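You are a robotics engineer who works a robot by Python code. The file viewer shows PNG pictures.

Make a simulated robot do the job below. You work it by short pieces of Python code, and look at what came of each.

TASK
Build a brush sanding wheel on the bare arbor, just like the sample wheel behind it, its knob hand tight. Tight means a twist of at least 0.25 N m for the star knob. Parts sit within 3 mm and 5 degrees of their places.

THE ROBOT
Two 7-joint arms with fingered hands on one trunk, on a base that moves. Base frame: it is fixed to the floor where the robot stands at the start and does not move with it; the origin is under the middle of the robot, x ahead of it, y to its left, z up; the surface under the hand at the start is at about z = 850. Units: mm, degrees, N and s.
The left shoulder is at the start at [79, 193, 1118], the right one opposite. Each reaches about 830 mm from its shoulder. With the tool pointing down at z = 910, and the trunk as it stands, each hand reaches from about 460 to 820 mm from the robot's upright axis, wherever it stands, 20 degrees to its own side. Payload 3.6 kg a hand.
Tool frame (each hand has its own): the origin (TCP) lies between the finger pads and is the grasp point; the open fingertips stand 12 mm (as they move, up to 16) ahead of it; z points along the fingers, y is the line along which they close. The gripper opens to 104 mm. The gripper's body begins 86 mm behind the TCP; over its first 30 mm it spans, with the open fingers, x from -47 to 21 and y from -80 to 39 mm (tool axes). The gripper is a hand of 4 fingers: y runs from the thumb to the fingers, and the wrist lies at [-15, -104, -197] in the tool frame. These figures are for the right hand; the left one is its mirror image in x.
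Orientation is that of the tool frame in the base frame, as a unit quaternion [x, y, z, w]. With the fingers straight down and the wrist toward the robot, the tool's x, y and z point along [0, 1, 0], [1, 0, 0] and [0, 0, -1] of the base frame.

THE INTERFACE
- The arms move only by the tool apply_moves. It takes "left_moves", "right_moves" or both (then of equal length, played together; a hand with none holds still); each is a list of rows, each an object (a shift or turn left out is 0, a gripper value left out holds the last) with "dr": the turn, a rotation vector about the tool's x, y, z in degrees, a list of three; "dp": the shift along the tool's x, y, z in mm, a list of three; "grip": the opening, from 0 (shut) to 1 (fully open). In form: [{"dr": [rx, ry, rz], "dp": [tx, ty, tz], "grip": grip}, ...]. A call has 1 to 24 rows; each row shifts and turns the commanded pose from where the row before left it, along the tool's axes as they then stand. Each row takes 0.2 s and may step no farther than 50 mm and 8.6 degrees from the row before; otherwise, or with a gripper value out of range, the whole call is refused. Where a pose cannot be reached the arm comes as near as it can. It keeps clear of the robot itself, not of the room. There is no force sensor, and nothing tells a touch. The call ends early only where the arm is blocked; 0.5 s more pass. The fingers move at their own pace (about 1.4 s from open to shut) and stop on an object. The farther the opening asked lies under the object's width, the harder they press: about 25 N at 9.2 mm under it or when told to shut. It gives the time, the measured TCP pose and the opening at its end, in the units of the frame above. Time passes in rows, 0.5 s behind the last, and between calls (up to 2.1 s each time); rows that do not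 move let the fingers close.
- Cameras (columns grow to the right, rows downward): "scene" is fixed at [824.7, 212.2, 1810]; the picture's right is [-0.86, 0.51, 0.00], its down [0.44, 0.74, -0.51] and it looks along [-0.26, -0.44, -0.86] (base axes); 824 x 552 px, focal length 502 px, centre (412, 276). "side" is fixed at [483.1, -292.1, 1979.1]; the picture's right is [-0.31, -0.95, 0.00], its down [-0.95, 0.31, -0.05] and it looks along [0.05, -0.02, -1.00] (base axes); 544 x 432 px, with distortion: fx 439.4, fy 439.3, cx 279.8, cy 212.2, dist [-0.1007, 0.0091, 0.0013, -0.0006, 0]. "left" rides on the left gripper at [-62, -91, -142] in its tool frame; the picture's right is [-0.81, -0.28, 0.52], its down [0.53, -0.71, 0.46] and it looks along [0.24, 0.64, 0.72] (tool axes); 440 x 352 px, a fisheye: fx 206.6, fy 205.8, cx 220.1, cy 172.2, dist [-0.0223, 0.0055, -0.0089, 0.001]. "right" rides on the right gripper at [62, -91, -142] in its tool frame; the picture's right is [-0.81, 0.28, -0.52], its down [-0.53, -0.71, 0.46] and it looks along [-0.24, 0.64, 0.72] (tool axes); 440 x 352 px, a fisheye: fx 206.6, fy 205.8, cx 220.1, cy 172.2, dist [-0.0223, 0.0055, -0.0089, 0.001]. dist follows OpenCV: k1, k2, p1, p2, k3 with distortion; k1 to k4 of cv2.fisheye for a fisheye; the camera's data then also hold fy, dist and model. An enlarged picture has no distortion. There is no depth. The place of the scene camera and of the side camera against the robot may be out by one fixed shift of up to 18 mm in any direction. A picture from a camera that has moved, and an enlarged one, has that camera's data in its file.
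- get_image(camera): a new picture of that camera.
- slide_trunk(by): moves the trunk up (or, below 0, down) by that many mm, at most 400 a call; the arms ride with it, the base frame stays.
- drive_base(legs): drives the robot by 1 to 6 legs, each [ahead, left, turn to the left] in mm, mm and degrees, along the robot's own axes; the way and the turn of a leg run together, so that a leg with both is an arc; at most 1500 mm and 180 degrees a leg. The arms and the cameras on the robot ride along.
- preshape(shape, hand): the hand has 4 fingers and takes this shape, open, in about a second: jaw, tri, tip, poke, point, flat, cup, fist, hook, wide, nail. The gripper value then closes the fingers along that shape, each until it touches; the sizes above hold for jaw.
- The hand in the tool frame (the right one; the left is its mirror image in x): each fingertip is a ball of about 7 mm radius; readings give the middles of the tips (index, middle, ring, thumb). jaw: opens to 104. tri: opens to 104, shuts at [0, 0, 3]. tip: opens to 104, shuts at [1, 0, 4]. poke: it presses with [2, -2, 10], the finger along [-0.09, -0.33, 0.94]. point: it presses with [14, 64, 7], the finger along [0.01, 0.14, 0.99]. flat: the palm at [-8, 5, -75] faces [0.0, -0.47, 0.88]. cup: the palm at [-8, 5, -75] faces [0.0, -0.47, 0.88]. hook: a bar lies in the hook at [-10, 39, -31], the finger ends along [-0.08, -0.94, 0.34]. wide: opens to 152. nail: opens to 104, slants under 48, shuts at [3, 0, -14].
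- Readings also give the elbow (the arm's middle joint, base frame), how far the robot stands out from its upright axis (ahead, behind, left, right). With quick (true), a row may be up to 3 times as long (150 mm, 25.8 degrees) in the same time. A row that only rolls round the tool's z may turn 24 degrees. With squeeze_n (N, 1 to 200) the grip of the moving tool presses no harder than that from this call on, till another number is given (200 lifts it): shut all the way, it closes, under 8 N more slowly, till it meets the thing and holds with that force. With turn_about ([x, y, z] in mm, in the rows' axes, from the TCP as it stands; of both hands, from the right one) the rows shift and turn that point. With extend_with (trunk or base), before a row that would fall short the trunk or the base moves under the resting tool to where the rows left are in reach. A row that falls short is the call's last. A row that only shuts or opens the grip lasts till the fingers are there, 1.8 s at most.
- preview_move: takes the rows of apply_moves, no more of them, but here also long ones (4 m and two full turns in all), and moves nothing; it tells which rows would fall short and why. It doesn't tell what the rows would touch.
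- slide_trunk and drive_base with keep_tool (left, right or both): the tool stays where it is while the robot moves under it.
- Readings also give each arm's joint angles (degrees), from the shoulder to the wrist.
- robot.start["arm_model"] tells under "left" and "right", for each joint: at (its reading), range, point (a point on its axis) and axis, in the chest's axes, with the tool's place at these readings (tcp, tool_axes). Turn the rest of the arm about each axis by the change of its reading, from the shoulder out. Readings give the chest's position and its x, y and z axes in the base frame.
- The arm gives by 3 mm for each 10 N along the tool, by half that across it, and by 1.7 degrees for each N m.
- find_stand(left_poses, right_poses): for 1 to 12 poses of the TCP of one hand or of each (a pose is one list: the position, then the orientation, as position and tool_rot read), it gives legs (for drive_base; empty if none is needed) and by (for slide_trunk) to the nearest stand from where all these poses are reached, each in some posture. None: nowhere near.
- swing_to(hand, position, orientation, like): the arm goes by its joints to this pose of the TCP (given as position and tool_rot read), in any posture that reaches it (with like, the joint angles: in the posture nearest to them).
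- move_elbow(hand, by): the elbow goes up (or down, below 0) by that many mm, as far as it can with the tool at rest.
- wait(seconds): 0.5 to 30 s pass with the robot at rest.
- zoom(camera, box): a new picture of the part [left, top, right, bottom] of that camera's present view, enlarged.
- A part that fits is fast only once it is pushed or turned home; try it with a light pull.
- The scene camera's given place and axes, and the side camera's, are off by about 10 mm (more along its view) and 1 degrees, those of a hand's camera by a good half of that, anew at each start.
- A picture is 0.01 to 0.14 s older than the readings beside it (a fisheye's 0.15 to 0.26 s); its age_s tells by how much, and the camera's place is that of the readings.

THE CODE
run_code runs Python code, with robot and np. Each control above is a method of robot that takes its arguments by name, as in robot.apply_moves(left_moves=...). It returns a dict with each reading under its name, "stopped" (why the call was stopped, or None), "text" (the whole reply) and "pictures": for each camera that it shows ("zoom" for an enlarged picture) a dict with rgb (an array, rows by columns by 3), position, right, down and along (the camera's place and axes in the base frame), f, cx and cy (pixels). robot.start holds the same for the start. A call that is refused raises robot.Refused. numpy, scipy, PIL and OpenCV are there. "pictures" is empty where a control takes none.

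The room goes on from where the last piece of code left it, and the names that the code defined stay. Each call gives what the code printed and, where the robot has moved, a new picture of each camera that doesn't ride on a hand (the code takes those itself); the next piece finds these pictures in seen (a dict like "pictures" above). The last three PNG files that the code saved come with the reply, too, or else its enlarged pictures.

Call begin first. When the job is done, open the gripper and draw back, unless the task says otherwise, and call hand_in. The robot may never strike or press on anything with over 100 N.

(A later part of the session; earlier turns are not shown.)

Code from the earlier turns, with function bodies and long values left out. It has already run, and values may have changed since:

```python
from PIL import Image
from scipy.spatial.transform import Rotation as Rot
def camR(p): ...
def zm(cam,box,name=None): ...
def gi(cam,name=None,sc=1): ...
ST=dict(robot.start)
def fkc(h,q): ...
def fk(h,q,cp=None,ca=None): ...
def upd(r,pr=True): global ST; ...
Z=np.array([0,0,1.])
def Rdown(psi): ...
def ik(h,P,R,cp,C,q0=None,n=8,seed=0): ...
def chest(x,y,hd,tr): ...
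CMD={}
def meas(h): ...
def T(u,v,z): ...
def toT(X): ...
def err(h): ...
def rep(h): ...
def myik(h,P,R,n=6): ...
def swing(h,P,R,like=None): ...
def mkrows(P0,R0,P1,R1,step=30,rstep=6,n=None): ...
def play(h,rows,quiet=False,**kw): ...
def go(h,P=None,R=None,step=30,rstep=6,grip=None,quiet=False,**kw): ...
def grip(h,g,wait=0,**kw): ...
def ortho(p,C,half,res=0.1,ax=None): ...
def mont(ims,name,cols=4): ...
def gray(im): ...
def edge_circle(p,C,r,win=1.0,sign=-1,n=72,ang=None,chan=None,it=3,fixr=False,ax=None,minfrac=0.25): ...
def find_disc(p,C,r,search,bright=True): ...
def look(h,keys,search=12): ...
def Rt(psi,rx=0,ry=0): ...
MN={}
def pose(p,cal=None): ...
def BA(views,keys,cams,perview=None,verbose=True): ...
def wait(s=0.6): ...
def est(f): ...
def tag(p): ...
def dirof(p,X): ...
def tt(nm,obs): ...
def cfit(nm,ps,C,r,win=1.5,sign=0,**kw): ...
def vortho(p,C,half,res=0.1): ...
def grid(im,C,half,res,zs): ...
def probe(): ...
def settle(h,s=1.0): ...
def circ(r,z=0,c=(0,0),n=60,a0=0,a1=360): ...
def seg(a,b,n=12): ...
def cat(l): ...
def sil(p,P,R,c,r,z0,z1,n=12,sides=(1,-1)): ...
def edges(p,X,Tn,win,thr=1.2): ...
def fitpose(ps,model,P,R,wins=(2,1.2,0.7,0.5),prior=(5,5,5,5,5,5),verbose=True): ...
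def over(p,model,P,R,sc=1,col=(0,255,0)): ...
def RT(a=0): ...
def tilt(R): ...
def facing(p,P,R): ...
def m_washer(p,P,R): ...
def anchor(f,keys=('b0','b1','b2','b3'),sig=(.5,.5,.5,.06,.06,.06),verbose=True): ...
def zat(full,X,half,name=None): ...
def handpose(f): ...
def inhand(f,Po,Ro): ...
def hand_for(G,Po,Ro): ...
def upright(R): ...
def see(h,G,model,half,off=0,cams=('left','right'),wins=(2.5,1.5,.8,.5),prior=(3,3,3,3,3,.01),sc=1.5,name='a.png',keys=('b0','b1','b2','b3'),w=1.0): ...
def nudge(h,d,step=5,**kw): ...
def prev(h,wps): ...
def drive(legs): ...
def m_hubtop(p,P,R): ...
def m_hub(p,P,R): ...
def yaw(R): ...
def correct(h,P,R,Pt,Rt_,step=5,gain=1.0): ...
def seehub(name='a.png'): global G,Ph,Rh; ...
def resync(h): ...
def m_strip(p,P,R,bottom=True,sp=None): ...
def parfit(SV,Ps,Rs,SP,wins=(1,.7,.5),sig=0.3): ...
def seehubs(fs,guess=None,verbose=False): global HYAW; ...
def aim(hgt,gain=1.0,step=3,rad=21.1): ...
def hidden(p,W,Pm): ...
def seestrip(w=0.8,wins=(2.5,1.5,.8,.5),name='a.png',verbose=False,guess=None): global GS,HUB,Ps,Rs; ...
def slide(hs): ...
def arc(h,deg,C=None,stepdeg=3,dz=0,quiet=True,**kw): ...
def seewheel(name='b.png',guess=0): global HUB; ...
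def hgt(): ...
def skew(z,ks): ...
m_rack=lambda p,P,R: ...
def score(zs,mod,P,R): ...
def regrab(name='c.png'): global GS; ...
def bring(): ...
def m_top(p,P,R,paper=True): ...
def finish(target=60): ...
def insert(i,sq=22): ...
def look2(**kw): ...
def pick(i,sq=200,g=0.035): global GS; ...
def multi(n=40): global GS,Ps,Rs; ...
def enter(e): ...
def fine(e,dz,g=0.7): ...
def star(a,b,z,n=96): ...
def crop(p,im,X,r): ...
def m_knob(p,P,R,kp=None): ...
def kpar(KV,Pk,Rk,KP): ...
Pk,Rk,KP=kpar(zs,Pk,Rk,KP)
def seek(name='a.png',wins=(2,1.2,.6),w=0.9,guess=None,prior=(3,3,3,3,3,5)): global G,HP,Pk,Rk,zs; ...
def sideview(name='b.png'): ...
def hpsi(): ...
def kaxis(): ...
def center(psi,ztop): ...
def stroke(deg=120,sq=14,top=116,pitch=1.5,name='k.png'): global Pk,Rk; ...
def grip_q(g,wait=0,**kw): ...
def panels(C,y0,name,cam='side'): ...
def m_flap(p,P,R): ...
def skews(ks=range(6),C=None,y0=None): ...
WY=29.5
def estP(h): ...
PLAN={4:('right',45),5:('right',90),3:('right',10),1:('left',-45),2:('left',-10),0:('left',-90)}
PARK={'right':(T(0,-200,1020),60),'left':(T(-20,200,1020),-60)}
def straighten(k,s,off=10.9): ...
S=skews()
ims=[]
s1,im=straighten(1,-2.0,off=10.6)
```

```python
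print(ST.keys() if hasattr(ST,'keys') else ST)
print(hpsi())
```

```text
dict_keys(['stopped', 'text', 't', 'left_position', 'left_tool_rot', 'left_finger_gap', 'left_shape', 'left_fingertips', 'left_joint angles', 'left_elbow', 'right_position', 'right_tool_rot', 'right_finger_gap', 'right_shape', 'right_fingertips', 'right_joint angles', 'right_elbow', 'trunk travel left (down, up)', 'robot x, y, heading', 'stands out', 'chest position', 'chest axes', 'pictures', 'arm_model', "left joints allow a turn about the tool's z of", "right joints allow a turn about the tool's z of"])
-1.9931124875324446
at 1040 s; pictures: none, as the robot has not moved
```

```python
def lag():
    dP,dR=err('right'); return dR
def regrip(top=116,sq=14):
    grip_q(0.56)
    y0=yaw(Rk); psi=y0+30+60*np.floor((top-(y0+30))/60+0.5)
    C=center(psi,Pk[2]); wait(0.5); l0=lag(); print('open lag',l0.round(2),'psi',round(psi,1))
    grip_q(0.0,2,squeeze_n=sq); print('closed lag',lag().round(2),'gap',ST['right_finger_gap'])
    return C,l0
C,l0=regrip()
sc=seek(name='k.png',guess=(Pk,Rk),prior=(1,1,2,1,1,6),wins=(3,2,1,.5))
for i in range(6):
    arc('right',-10,C=C,stepdeg=5,dz=-1.5*10/360)
    print(i,round(hpsi(),1),lag().round(2),ST['right_finger_gap'],ST['stopped'])
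    if lag()[2]-l0[2]>1.0: break
y0=yaw(Rk)
sc=seek(name='k.png',guess=(Pk,RT(y0-10*(i+1)+3)),prior=(1,1,2,1,1,8),wins=(3,2,1,.5))
```

```text
open lag [ 0.58 -0.2   0.27] psi 121.1
closed lag [ 0.58 -0.2   0.27] gap 31.9
t1050.2 knob top [ -0.59   0.4  974.71] bottom [-0.38  0.33] tilt [-0.51  0.17] yaw -149.4 | G [ 1.34 -0.12 -6.09] gap 31.9 h-c [ 0.33 -0.69  1.02] [ 0.64 -0.23  0.15] sc [0.5, 0.73, 0.4]
0 111.1 [ 0.57 -0.13  0.41] 31.6 None
1 101.1 [ 0.44 -0.17  0.3 ] 31.4 None
2 91.1 [ 0.43 -0.21  0.66] 31.3 None
3 81.1 [0.36 0.01 0.16] 30.9 None
4 71.1 [0.3  0.13 0.3 ] 30.6 None
5 61.1 [ 0.51 -0.    0.39] 29.5 None
t1056.3 knob top [  0.22   0.63 974.93] bottom [-0.1   0.59] tilt [0.76 0.1 ] yaw 150.4 | G [ 1.4  -0.66 -4.51] gap 29.6 h-c [ 0.71 -1.57  3.06] [ 0.35 -0.02  0.57] sc [0.41, 0.66, 0.53]
at 1056 s; pictures: scene, side
```

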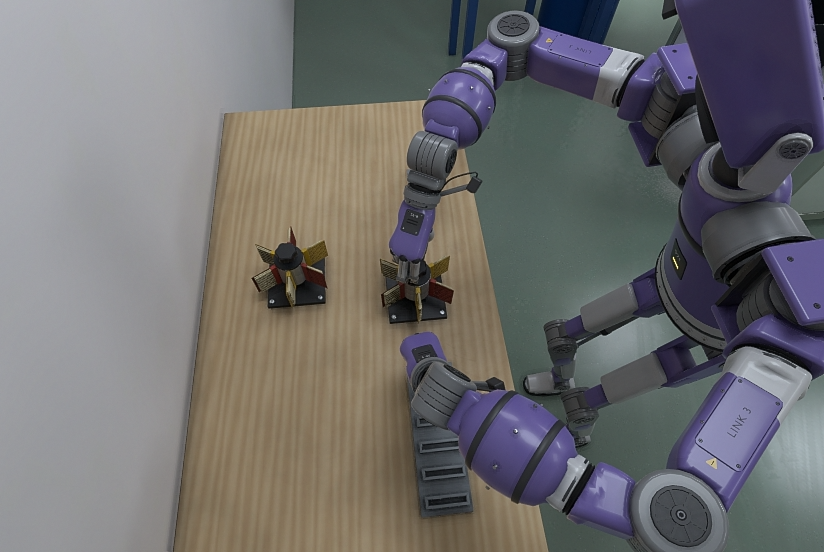

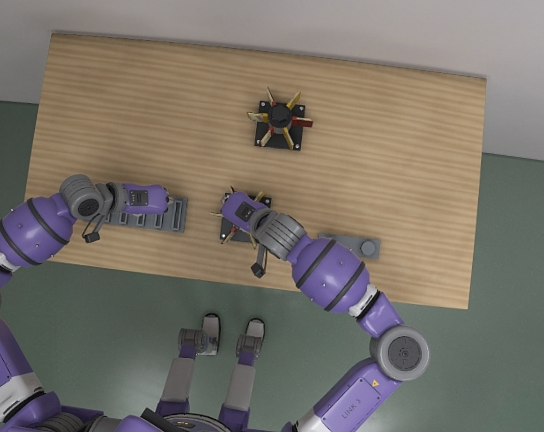

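View /tmp/k.png

```text
The path /tmp/k.png does not exist. Please provide a valid path.
```

```python
import os; print(os.getcwd())
y0=yaw(Rk); tot=0
for i in range(6):
    arc('right',-10,C=C,stepdeg=5,dz=-1.5*10/360); tot+=10
    print(i,round(hpsi(),1),lag().round(2),ST['right_finger_gap'],ST['stopped'])
    if lag()[2]-l0[2]>1.0: break
sc=seek(name='k.png',guess=(Pk,RT(y0-tot+3)),prior=(1,1,2,1,1,8),wins=(3,2,1,.5))
print('turned',(y0-yaw(Rk))%360,'of',tot)
```

```text
/workdir/runs/start0
0 51.1 [ 0.51 -0.05  0.44] 30.2 None
1 41.1 [ 0.69 -0.23  0.46] 30.9 None
2 31.1 [ 0.5  -0.3   0.27] 31.2 None
3 21.1 [ 0.64 -0.18  0.3 ] 29.8 None
4 11.1 [ 0.3 -0.2  0.3] 29.8 None
5 1.1 [ 0.38 -0.16  0.37] 30.2 None
t1062.1 knob top [  0.04   0.08 974.44] bottom [ 0.11 -0.03] tilt [-0.16  0.27] yaw 89.1 | G [ 1.96 -1.74 -5.58] gap 30.4 h-c [ 0.2  -3.26  1.74] [ 0.31 -0.2   0.56] sc [0.8, 0.54, 0.9]
turned 61.31077137403044 of 60
at 1062 s; pictures: scene, side
```

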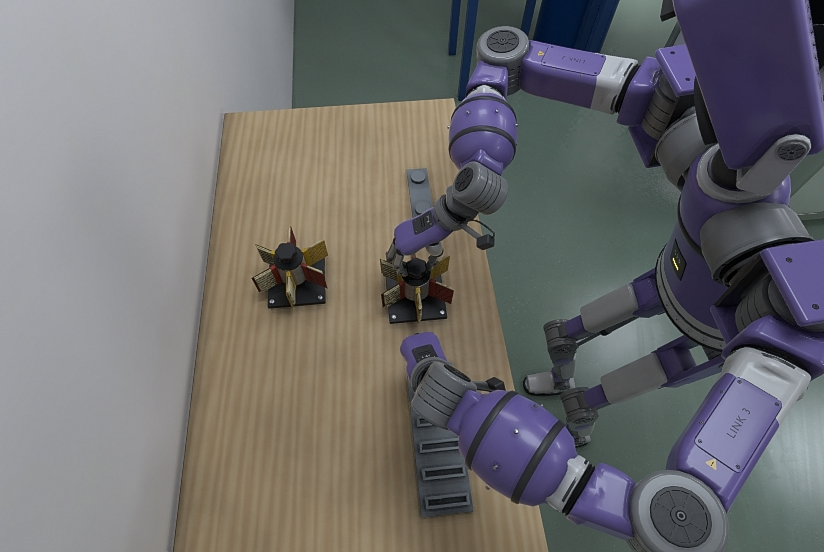

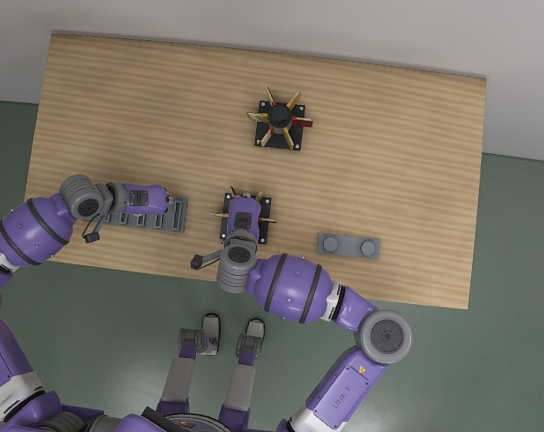

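```python
sideview('b.png')
sc=seek(name='a.png',guess=(Pk,Rk),prior=(1,1,2,1,1,8),wins=(3,2,1,.5))
```

```text
t1063.0 knob top [  0.03   0.1  974.41] bottom [ 0.06 -0.03] tilt [-0.07  0.3 ] yaw 89.0 | G [ 2.08 -1.87 -5.44] gap 30.9 h-c [ 0.32 -3.37  1.85] [ 0.32 -0.19  0.43] sc [0.78, 0.55, 0.86]
at 1063 s; pictures: scene, side, b.png
```

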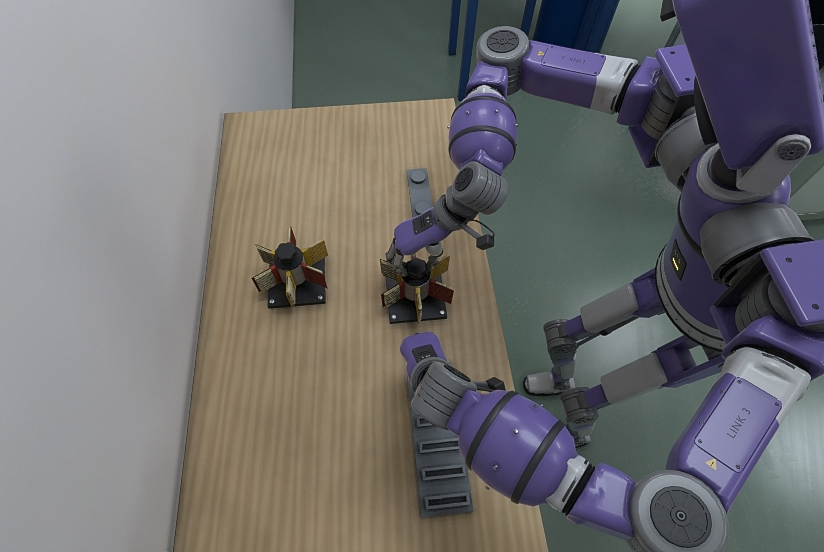

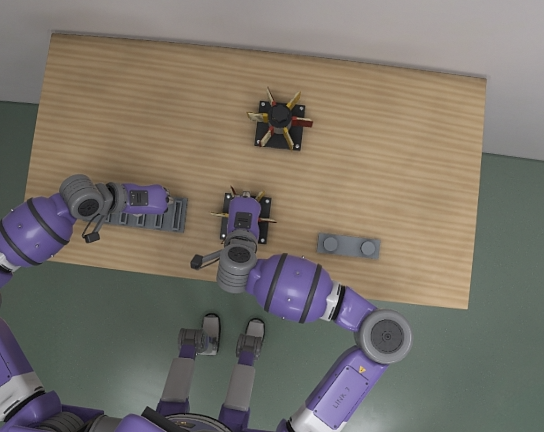

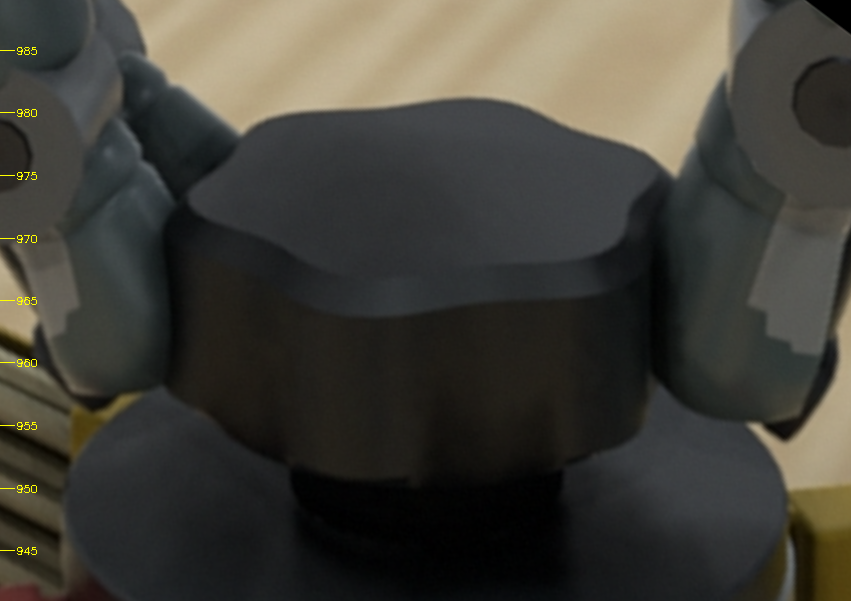

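```python
print([(f,os.path.getsize(f),Image.open(f).size) for f in ('a.png','k.png','b.png') if os.path.exists(f)])
C,l0=regrip(top=100,sq=20)
sc=seek(name='k.png',guess=(Pk,Rk),prior=(1,1,2,1,1,6),wins=(3,2,1,.5))
y0=yaw(Rk); tot=0
for i in range(8):
    arc('right',-6,C=C,stepdeg=3,dz=-1.5*6/360); tot+=6
    print(i,round(hpsi(),1),lag().round(2),ST['right_finger_gap'],ST['stopped'])
    if lag()[2]-l0[2]>0.7: break
sc=seek(name='k.png',guess=(Pk,RT(y0-tot+3)),prior=(1,1,2,1,1,8),wins=(3,2,1,.5))
print('turned',(y0-yaw(Rk))%360,'of',tot)
im=Image.open('k.png'); im.resize((im.width*2//3,im.height*2//3)).save('c.png')
```

```text
[('a.png', 1077062, (2361, 532)), ('k.png', 1071636, (2361, 532)), ('b.png', 362857, (851, 601))]
open lag [ 0.59 -0.32  0.41] psi 119.0
closed lag [ 0.59 -0.32  0.41] gap 27.6
t1073.5 knob top [ -0.28   0.08 974.42] bottom [-0.35  0.09] tilt [ 0.18 -0.02] yaw 88.6 | G [ 0.12 -1.14 -5.52] gap 27.5 h-c [-0.21 -2.    2.27] [ 0.57 -0.34  0.33] sc [0.57, 0.64, 0.39]
0 113.0 [ 0.34 -0.23  0.68] 27.6 None
1 107.0 [ 0.57 -0.04  0.71] 27.5 None
2 101.0 [ 0.3  -0.38  0.61] 27.5 None
3 95.0 [ 0.41 -0.3   0.26] 27.3 None
4 89.0 [ 0.48 -0.46  0.64] 27.3 None
5 83.0 [ 0.57 -0.52  0.49] 27.2 None
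6 77.0 [ 0.36 -0.37  0.62] 27.4 None
7 71.0 [ 0.3  -0.49  0.64] 26.8 None
t1081.0 knob top [ -0.11   0.29 974.5 ] bottom [-0.07  0.19] tilt [-0.08  0.24] yaw 43.8 | G [-0.15 -1.59 -5.58] gap 26.5 h-c [ 0.08 -1.28  2.49] [ 0.27 -0.44  0.62] sc [0.64, 0.71, 0.47]
turned 44.77616681834225 of 48
at 1081 s; pictures: scene, side, c.png
```

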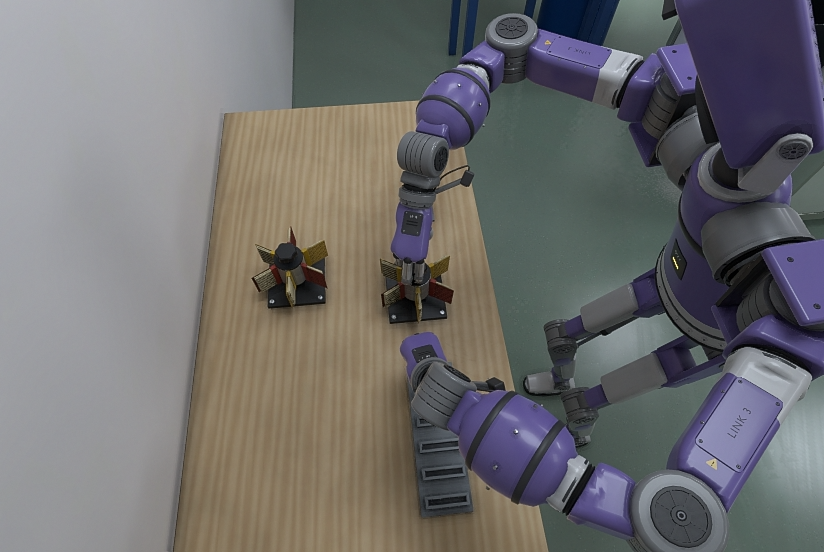

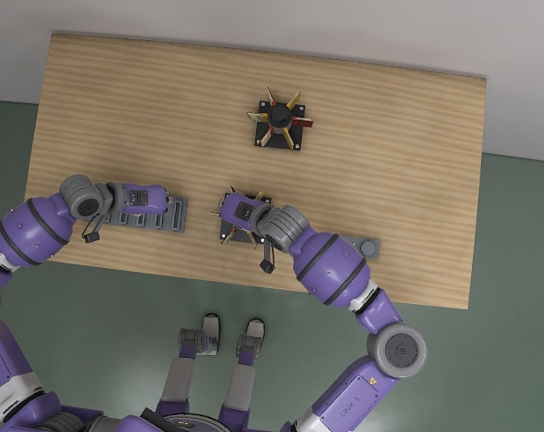

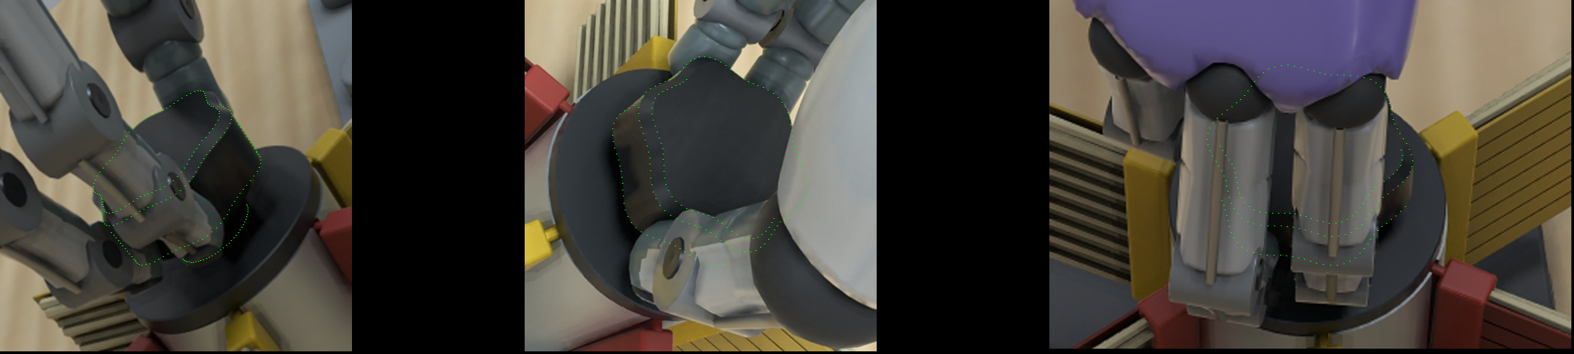

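```python
def tstep(deg):
    y0=yaw(Rk)
    arc('right',-deg,C=C,stepdeg=3,dz=0)
    sc=seek(name='k.png',guess=(Pk,RT(y0-deg*0.6)),prior=(1,1,2,1,1,6),wins=(3,2,1,.5))
    t=(y0-yaw(Rk)+180)%360-180
    print(f'  psi {hpsi():.1f} hand {deg} knob {t:.1f} lag {lag().round(2)} gap {ST["right_finger_gap"]} {ST["stopped"]}')
    return t
for i in range(4):
    t=tstep(6)
    if t<2 or lag()[2]-l0[2]>0.9: break
im=Image.open('k.png'); im.resize((im.width*2//3,im.height*2//3)).save('c.png')
```

```text
t1082.7 knob top [  0.     0.49 974.52] bottom [-0.35  0.42] tilt [0.84 0.17] yaw 37.5 | G [-0.13 -1.26 -4.86] gap 26.7 h-c [ 0.15 -1.39  3.22] [ 0.36 -0.52  0.48] sc [0.52, 0.62, 0.5]
  psi 65.0 hand 6 knob 6.3 lag [ 0.42 -0.45  0.53] gap 26.7 None
t1084.4 knob top [  0.02   0.42 974.42] bottom [-0.06  0.37] tilt [0.19 0.13] yaw 32.7 | G [-0.53 -1.71 -4.92] gap 27.3 h-c [ 0.09 -0.86  3.06] [ 0.35 -0.56  0.75] sc [0.58, 0.71, 0.62]
  psi 59.0 hand 6 knob 4.8 lag [ 0.45 -0.63  0.68] gap 27.3 None
t1086.2 knob top [  0.14   0.41 974.35] bottom [0.18 0.37] tilt [-0.09  0.1 ] yaw 27.7 | G [-0.31 -1.38 -4.93] gap 26.6 h-c [ 0.31 -1.28  2.98] [ 0.09 -0.48  0.51] sc [0.52, 0.61, 0.62]
  psi 53.0 hand 6 knob 5.0 lag [ 0.12 -0.47  0.53] gap 26.6 None
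t1087.9 knob top [ -0.09   0.23 974.36] bottom [-0.09  0.13] tilt [0.01 0.23] yaw 20.5 | G [ 0.06 -1.82 -5.52] gap 26.6 h-c [ 0.7  -1.37  2.4 ] [ 0.37 -0.23  0.28] sc [0.74, 0.66, 0.61]
  psi 47.0 hand 6 knob 7.2 lag [ 0.38 -0.26  0.3 ] gap 26.6 None
at 1088 s; pictures: scene, side, c.png
```

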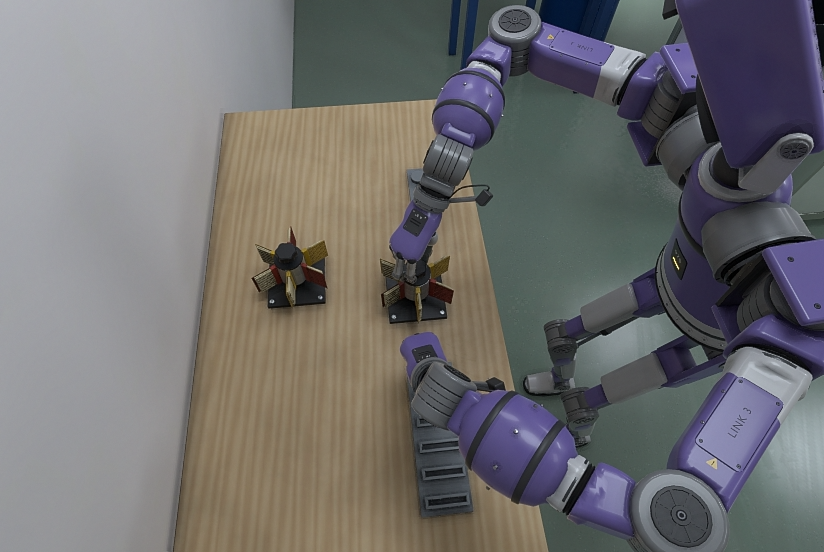

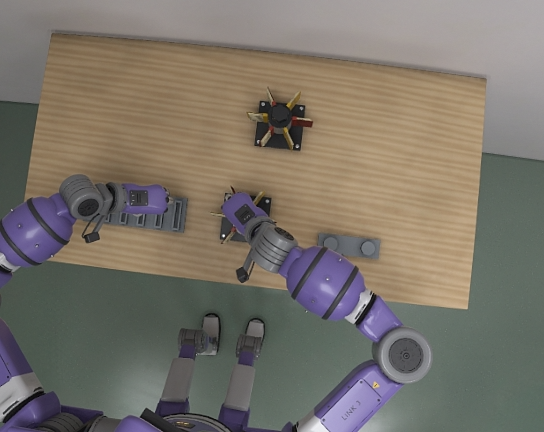

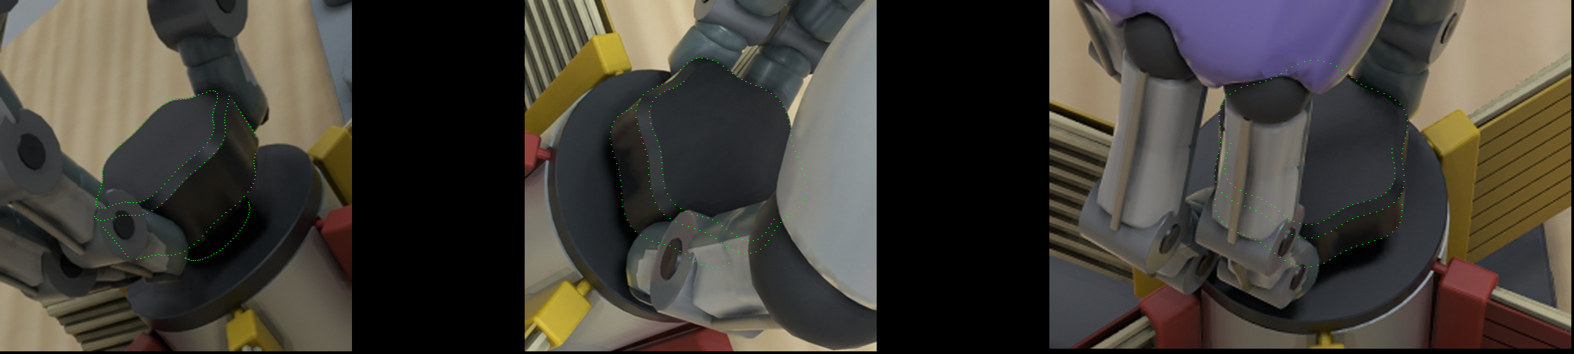

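```python
for i in range(6):
    t=tstep(8)
    if t<3 or lag()[2]-l0[2]>0.9: break
im=Image.open('k.png'); im.resize((im.width*2//3,im.height*2//3)).save('c.png')
```

```text
t1089.6 knob top [  0.26   0.77 974.5 ] bottom [-0.15  0.74] tilt [0.98 0.06] yaw 11.5 | G [ 0.08 -2.04 -5.74] gap 26.7 h-c [ 1.34 -0.78  2.33] [ 0.4  -0.5   0.73] sc [0.55, 0.6, 0.43]
  psi 39.0 hand 8 knob 9.0 lag [ 0.38 -0.44  0.66] gap 26.7 None
t1091.6 knob top [ -0.14   0.27 974.22] bottom [-0.1   0.15] tilt [-0.1   0.28] yaw 6.1 | G [-0.34 -2.7  -5.03] gap 26.4 h-c [ 1.38 -0.73  2.76] [ 0.24 -0.43  0.44] sc [0.77, 0.34, 0.69]
  psi 31.0 hand 8 knob 5.4 lag [ 0.27 -0.39  0.44] gap 26.4 None
t1093.4 knob top [ -0.06   0.19 974.3 ] bottom [0.04 0.05] tilt [-0.25  0.32] yaw -0.4 | G [-0.87 -2.47 -4.9 ] gap 26.4 h-c [ 1.19 -0.57  2.98] [ 0.61 -0.34  0.54] sc [0.77, 0.32, 0.79]
  psi 23.0 hand 8 knob 6.5 lag [ 0.64 -0.33  0.57] gap 26.4 None
t1095.2 knob top [ -0.04   0.21 974.23] bottom [0.   0.02] tilt [-0.11  0.46] yaw -9.8 | G [-0.56 -1.88 -4.9 ] gap 26.4 h-c [ 0.96 -1.19  2.89] [ 0.34 -0.46  0.44] sc [0.79, 0.45, 0.87]
  psi 15.0 hand 8 knob 9.5 lag [ 0.37 -0.44  0.46] gap 26.4 None
t1097.1 knob top [ -0.03   0.04 974.12] bottom [-0.05 -0.13] tilt [0.04 0.39] yaw -16.5 | G [-0.36 -1.26 -5.29] gap 26.7 h-c [ 0.5  -1.74  2.4 ] [ 0.46 -0.6   0.5 ] sc [0.77, 0.71, 0.88]
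  psi 7.0 hand 8 knob 6.7 lag [ 0.54 -0.74  0.46] gap 26.7 None
t1098.9 knob top [  0.16   0.2  974.1 ] bottom [0.3  0.09] tilt [-0.34  0.28] yaw -23.3 | G [-0.86 -1.41 -5.27] gap 26.4 h-c [ 0.92 -1.15  2.4 ] [ 0.11 -0.62  0.76] sc [0.85, 0.63, 0.82]
  psi -1.0 hand 8 knob 6.9 lag [ 0.11 -0.61  0.7 ] gap 26.4 None
at 1099 s; pictures: scene, side, c.png
```

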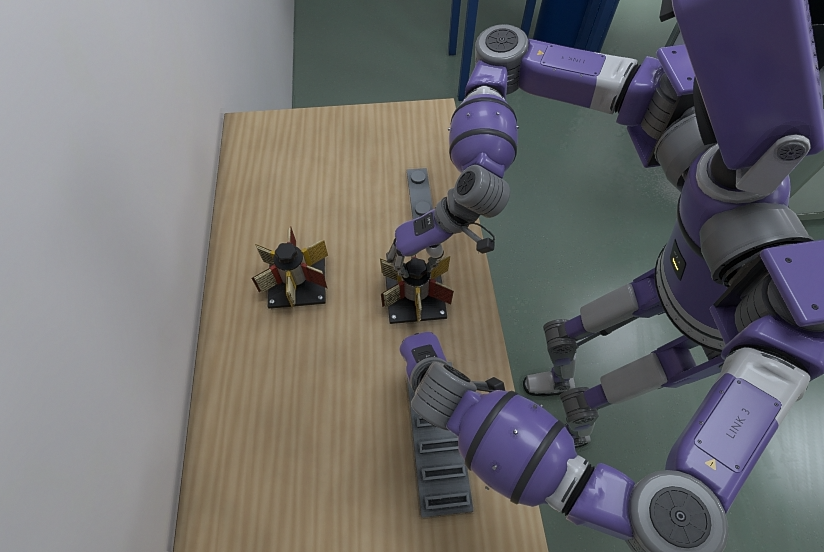

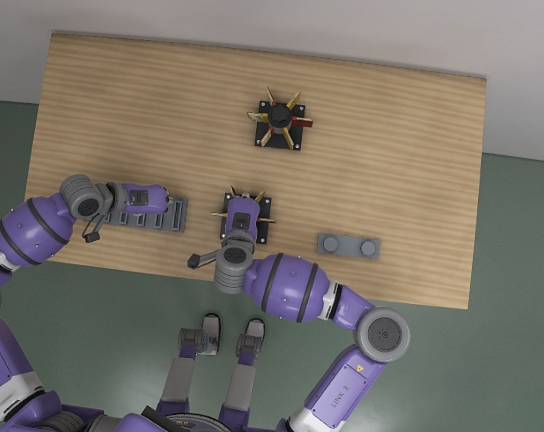

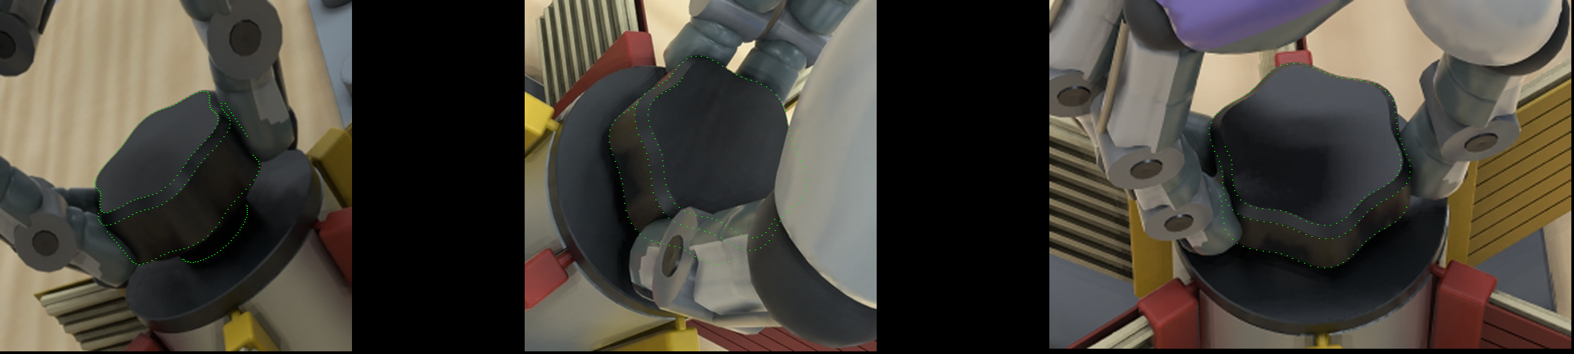

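```python
def hstate(n=2):
    out=[]
    for i in range(n):
        f=anchor(tag(gi('right')),verbose=False); P,R=handpose(f); out.append(np.r_[toT(P),np.degrees(Rot.from_matrix(R@CMD['right'][1].T).as_rotvec())])
    return np.mean(out,0)
def spring():
    a=hstate(); la=lag(); ja=np.array(ST['right_joint angles']); ta=np.array(ST['right_fingertips']); y0=yaw(Rk)
    grip_q(0.56); wait(1.0)
    b=hstate(); lb=lag(); jb=np.array(ST['right_joint angles'])
    print('loaded',a.round(2),la.round(2)); print('free  ',b.round(2),lb.round(2)); print('joints',(ja-jb).round(2)); print('tips loaded',ta)
    seek(name='k.png',guess=(Pk,Rk),prior=(1,1,2,1,1,6),wins=(3,2,1,.5),w=0)
spring()
sideview('b.png')
```

```text
loaded [  1.62   1.1  968.85   0.11  -0.62   0.76] [ 0.11 -0.61  0.7 ]
free   [ -0.38   0.85 969.24   0.29  -0.45   0.54] [ 0.3  -0.49  0.54]
joints [ 0.   0.1  0.  -0.1 -0.2  0.4 -0.3]
tips loaded [[  9.1  20.1   4. ]
 [ -7.7  20.1   3.8]
 [-24.4  -4.5 -65.6]
 [  0.5 -25.    2.7]]
t1101.3 knob top [ -0.     0.44 974.89] bottom [-0.    0.26] tilt [0.   0.43] yaw -23.0 | G [-0.37  0.41 -5.65] gap 57.5 h-c [-1.07 -1.39  2.79] [ 0.29 -0.45  0.54] sc [0.84, 0.59, 0.95]
at 1101 s; pictures: scene, side, b.png
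```

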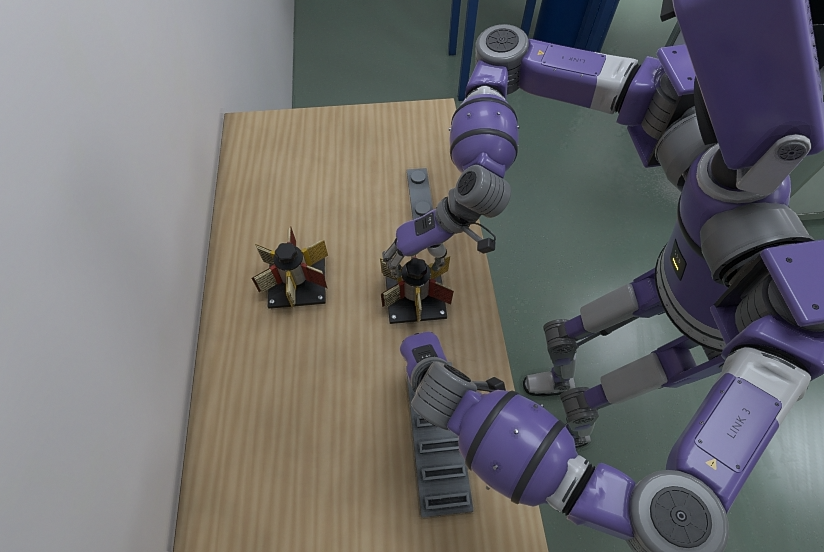

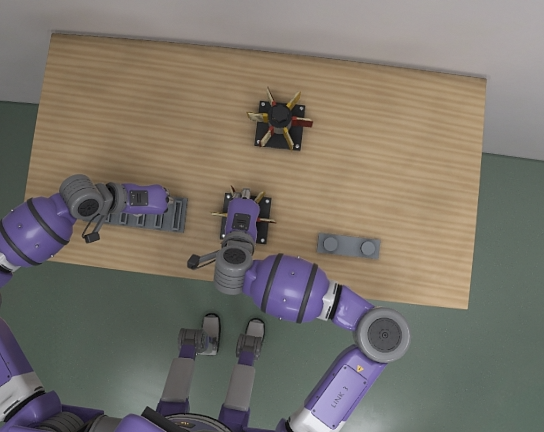

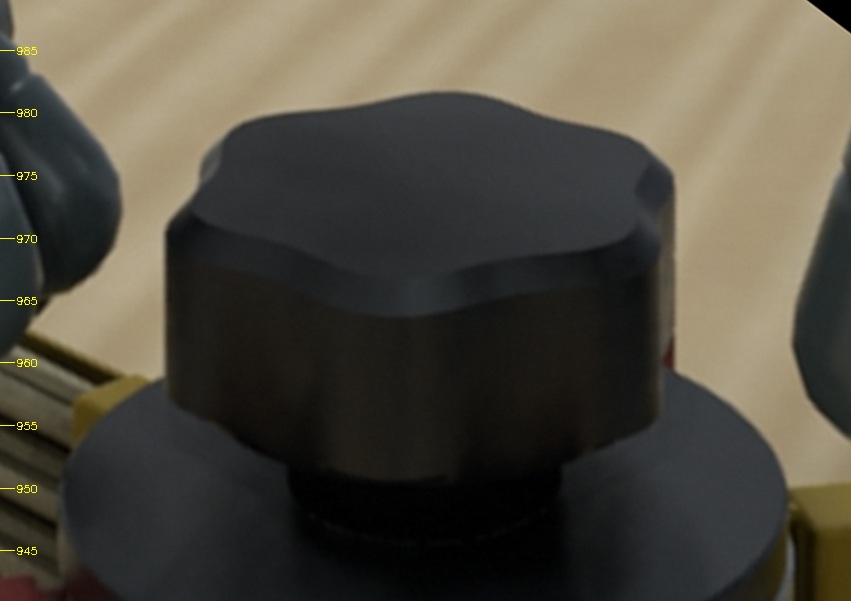

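```python
C,l0=regrip(top=105,sq=20)
sc=seek(name='k.png',guess=(Pk,Rk),prior=(1,1,2,1,1,6),wins=(3,2,1,.5))
while hpsi()>5:
    t=tstep(12)
    if t<5 or lag()[2]-l0[2]>0.9: break
im=Image.open('k.png'); im.resize((im.width*2//3,im.height*2//3)).save('c.png')
```

```text
open lag [ 0.59 -0.17  0.2 ] psi 127.0
closed lag [ 0.59 -0.17  0.2 ] gap 31.8
t1109.7 knob top [ -0.4   -0.09 974.31] bottom [ 0.48 -0.39] tilt [-2.1   0.71] yaw -23.8 | G [ 1.22 -1.13 -5.59] gap 30.4 h-c [-0.84 -0.26  1.93] [ 0.59 -0.19  0.34] sc [0.54, 0.69, 0.42]
t1111.6 knob top [ -0.29   0.09 974.35] bottom [-0.35  0.07] tilt [0.15 0.03] yaw -28.6 | G [-0.35 -0.6  -4.53] gap 29.2 h-c [-1.85 -1.36  3.02] [ 0.49 -0.16  0.87] sc [0.47, 0.71, 0.42]
  psi 115.0 hand 12 knob 4.8 lag [ 0.46 -0.11  0.83] gap 29.2 None
at 1112 s; pictures: scene, side, c.png
```

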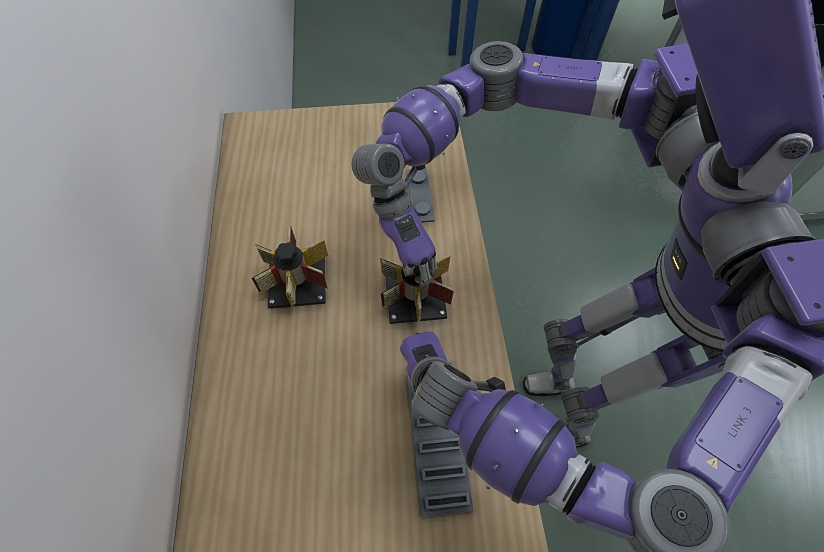

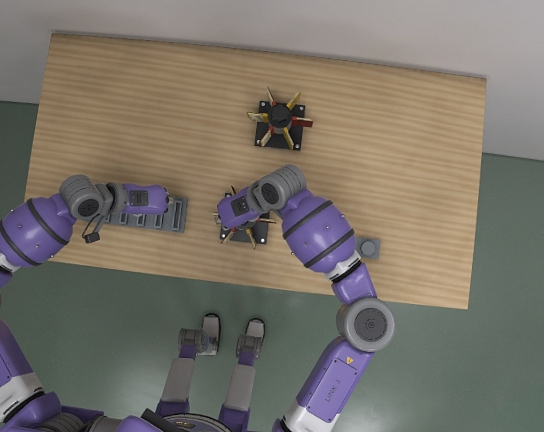

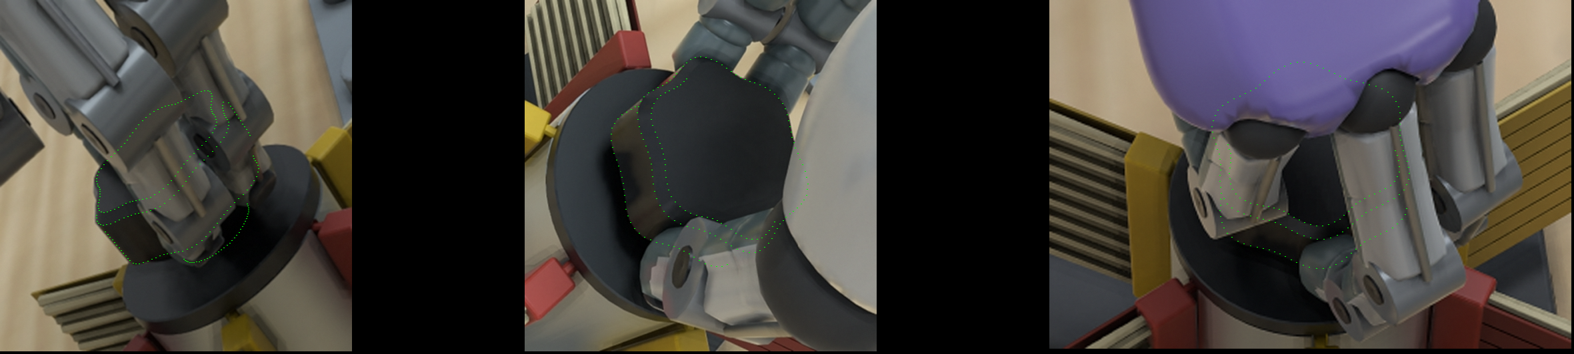

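```python
for i in range(4):
    t=tstep(6)
    if lag()[2]-l0[2]>1.3: break
print(ST['right_fingertips'])
im=Image.open('k.png'); im.resize((im.width*2//3,im.height*2//3)).save('c.png')
```

```text
t1113.3 knob top [ -0.09   0.08 974.23] bottom [0.01 0.09] tilt [-0.25 -0.04] yaw -35.3 | G [ 0.24 -1.14 -5.04] gap 29.6 h-c [-1.37 -0.6   2.39] [ 0.31 -0.04  0.8 ] sc [0.39, 0.68, 0.46]
  psi 109.0 hand 6 knob 6.7 lag [ 0.34 -0.02  0.75] gap 29.6 None
t1114.9 knob top [ -0.24   0.2  974.07] bottom [-0.14  0.14] tilt [-0.23  0.14] yaw -40.5 | G [ 0.09 -1.13 -4.95] gap 28.9 h-c [-1.67 -0.49  2.32] [ 0.25 -0.    0.83] sc [0.49, 0.74, 0.51]
  psi 103.0 hand 6 knob 5.2 lag [0.24 0.09 0.79] gap 28.9 None
t1116.4 knob top [ -0.37   0.33 974.09] bottom [-0.47  0.3 ] tilt [0.24 0.06] yaw -45.4 | G [ 0.15 -1.05 -4.86] gap 29.0 h-c [-1.71 -0.36  2.44] [ 0.33 -0.4   0.83] sc [0.47, 0.73, 0.52]
  psi 97.0 hand 6 knob 4.9 lag [ 0.29 -0.39  0.89] gap 29.0 None
t1118.1 knob top [ -0.15   0.13 974.33] bottom [-0.12 -0.18] tilt [-0.07  0.75] yaw -51.7 | G [ 0.21 -1.36 -5.21] gap 28.9 h-c [-1.47 -0.2   2.32] [ 0.18 -0.2   1.01] sc [0.56, 0.7, 0.37]
  psi 91.0 hand 6 knob 6.3 lag [ 0.2  -0.16  1.09] gap 28.9 None
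[[9.2, 19.6, 4.1], [-9.4, 21.4, 3.7], [-25.5, -5.1, -65.3], [0.5, -25.8, 3.3]]
at 1118 s; pictures: scene, side, c.png
```

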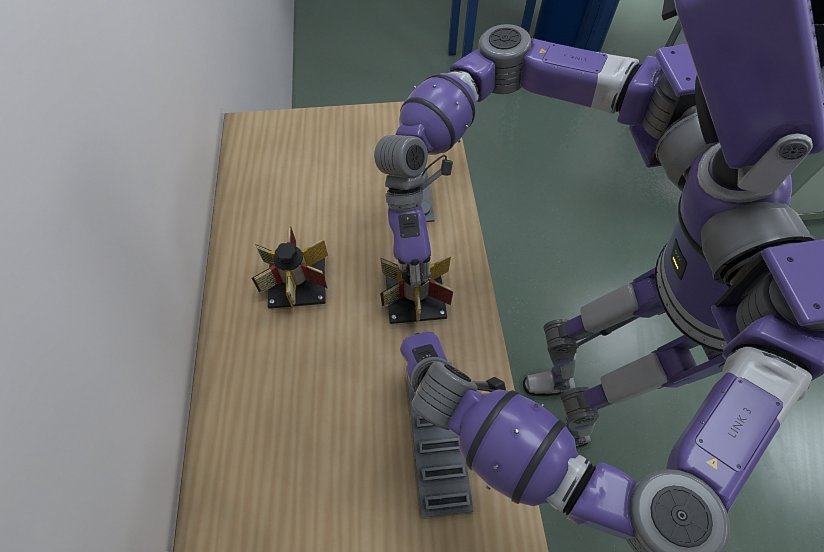

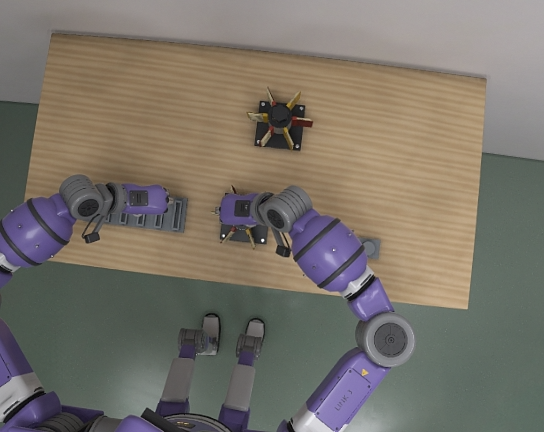

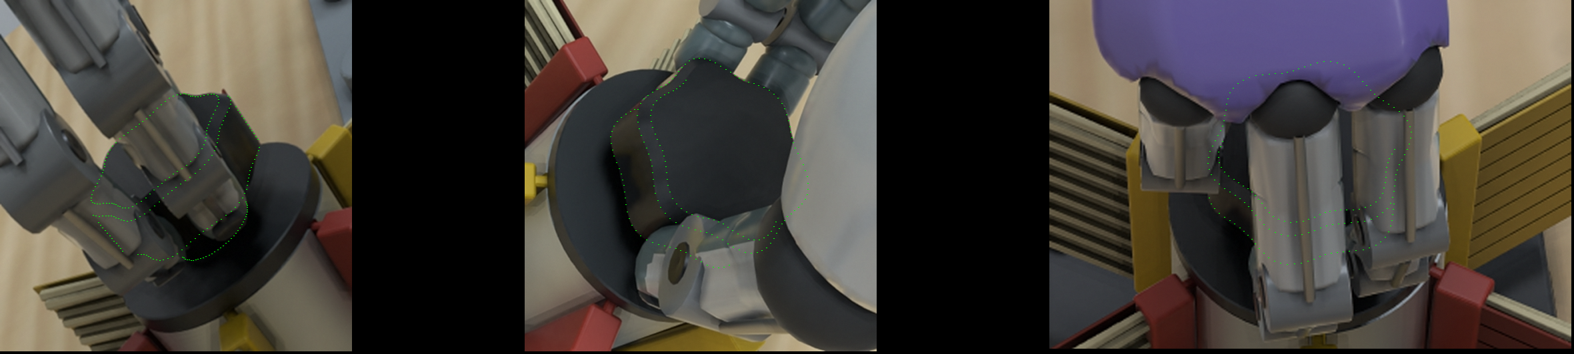

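```python
for i in range(6):
    t=tstep(6)
    if lag()[2]>1.6 or t<2: break
print(ST['right_fingertips'])
im=Image.open('k.png'); im.resize((im.width*2//3,im.height*2//3)).save('c.png')
```

```text
t1119.8 knob top [ -0.32   0.27 974.36] bottom [-0.34  0.04] tilt [0.06 0.54] yaw -55.7 | G [ 0.09 -1.43 -5.29] gap 28.9 h-c [-1.75  0.06  2.27] [ 0.25 -0.02  0.93] sc [0.62, 0.63, 0.49]
  psi 85.0 hand 6 knob 4.1 lag [0.25 0.05 0.97] gap 28.9 None
t1121.5 knob top [ -0.26   0.24 974.33] bottom [-0.28  0.06] tilt [0.06 0.43] yaw -60.9 | G [ 0.48 -1.17 -5.11] gap 28.8 h-c [-1.32 -0.21  2.42] [ 0.5  -0.07  0.93] sc [0.6, 0.67, 0.38]
  psi 79.0 hand 6 knob 5.1 lag [ 0.47 -0.03  0.88] gap 28.8 None
t1123.1 knob top [ -0.3    0.01 974.14] bottom [-0.5   0.02] tilt [ 0.47 -0.02] yaw -65.4 | G [ 0.24 -1.9  -5.62] gap 28.3 h-c [-1.34  0.33  1.74] [ 0.29 -0.4   0.96] sc [0.68, 0.66, 0.41]
  psi 73.0 hand 6 knob 4.5 lag [ 0.24 -0.34  0.93] gap 28.3 None
t1124.7 knob top [ -0.26   0.12 974.46] bottom [-0.39 -0.06] tilt [0.3  0.42] yaw -69.9 | G [ 0.27 -1.68 -5.37] gap 28.4 h-c [-1.29  0.25  2.3 ] [ 0.42 -0.25  1.05] sc [0.64, 0.68, 0.52]
  psi 67.0 hand 6 knob 4.5 lag [ 0.42 -0.19  1.02] gap 28.4 None
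t1126.4 knob top [ -0.19   0.19 974.47] bottom [-0.21 -0.03] tilt [0.05 0.51] yaw -73.8 | G [ 0.1  -1.8  -5.77] gap 28.4 h-c [-1.25  0.53  1.92] [ 0.58 -0.22  1.12] sc [0.67, 0.57, 0.58]
  psi 61.0 hand 6 knob 3.9 lag [ 0.51 -0.26  1.12] gap 28.4 None
t1127.9 knob top [ -0.18   0.14 974.44] bottom [-0.29 -0.1 ] tilt [0.27 0.57] yaw -78.3 | G [ 0.16 -1.85 -5.84] gap 28.4 h-c [-1.08  0.52  1.81] [ 0.69 -0.16  1.16] sc [0.64, 0.63, 0.61]
  psi 55.0 hand 6 knob 4.6 lag [ 0.71 -0.14  1.12] gap 28.4 None
[[8.9, 19.7, 3.0], [-8.3, 20.9, 3.3], [-25.5, -5.1, -65.3], [0.3, -25.9, 3.8]]
at 1128 s; pictures: scene, side, c.png
```

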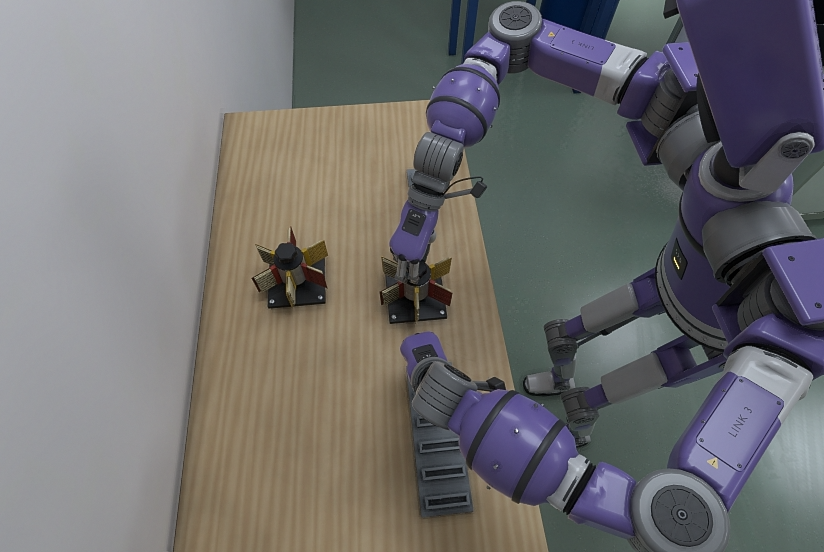

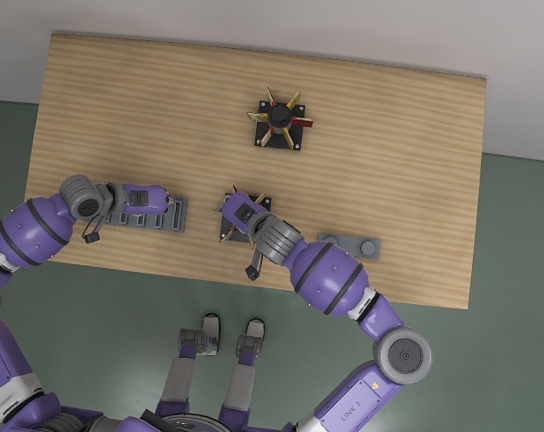

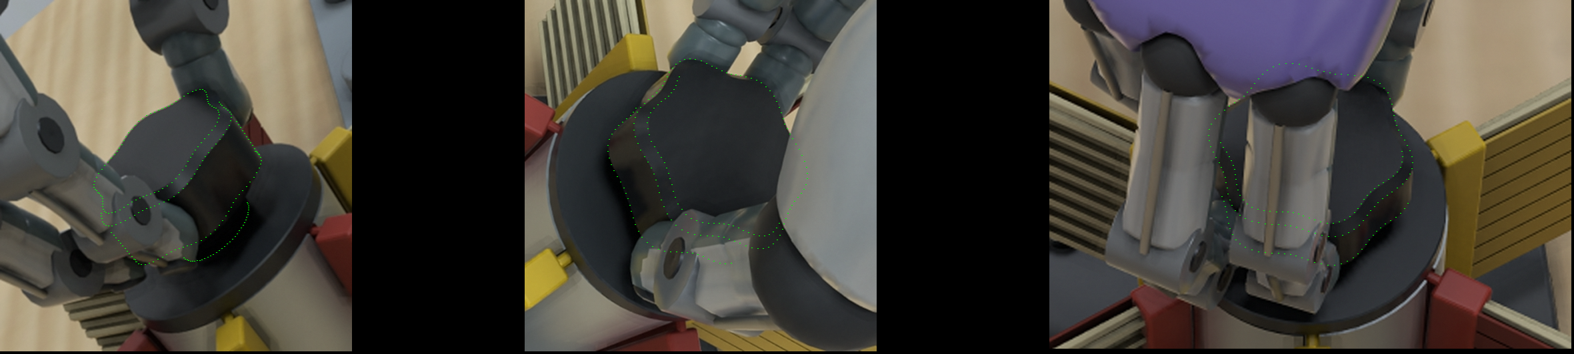

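```python
spring()
sideview('b.png')
```

```text
loaded [  0.98   1.65 968.6    0.69  -0.16   1.16] [ 0.71 -0.14  1.12]
free   [  2.67   1.25 969.45   0.67  -0.25   0.46] [ 0.71 -0.14  0.51]
joints [-0.1  0.1  0.1  0.1  0.8  0.1 -1.2]
tips loaded [[  8.9  19.7   3. ]
 [ -8.3  20.9   3.3]
 [-25.5  -5.1 -65.3]
 [  0.3 -25.9   3.8]]
t1130.6 knob top [ -0.07   0.23 974.4 ] bottom [-0.02  0.11] tilt [-0.14  0.29] yaw -77.7 | G [ 1.73 -2.35 -4.96] gap 58.2 h-c [0.62 0.11 2.64] [ 0.67 -0.25  0.46] sc [0.76, 0.86, 0.67]
at 1131 s; pictures: scene, side, b.png
```

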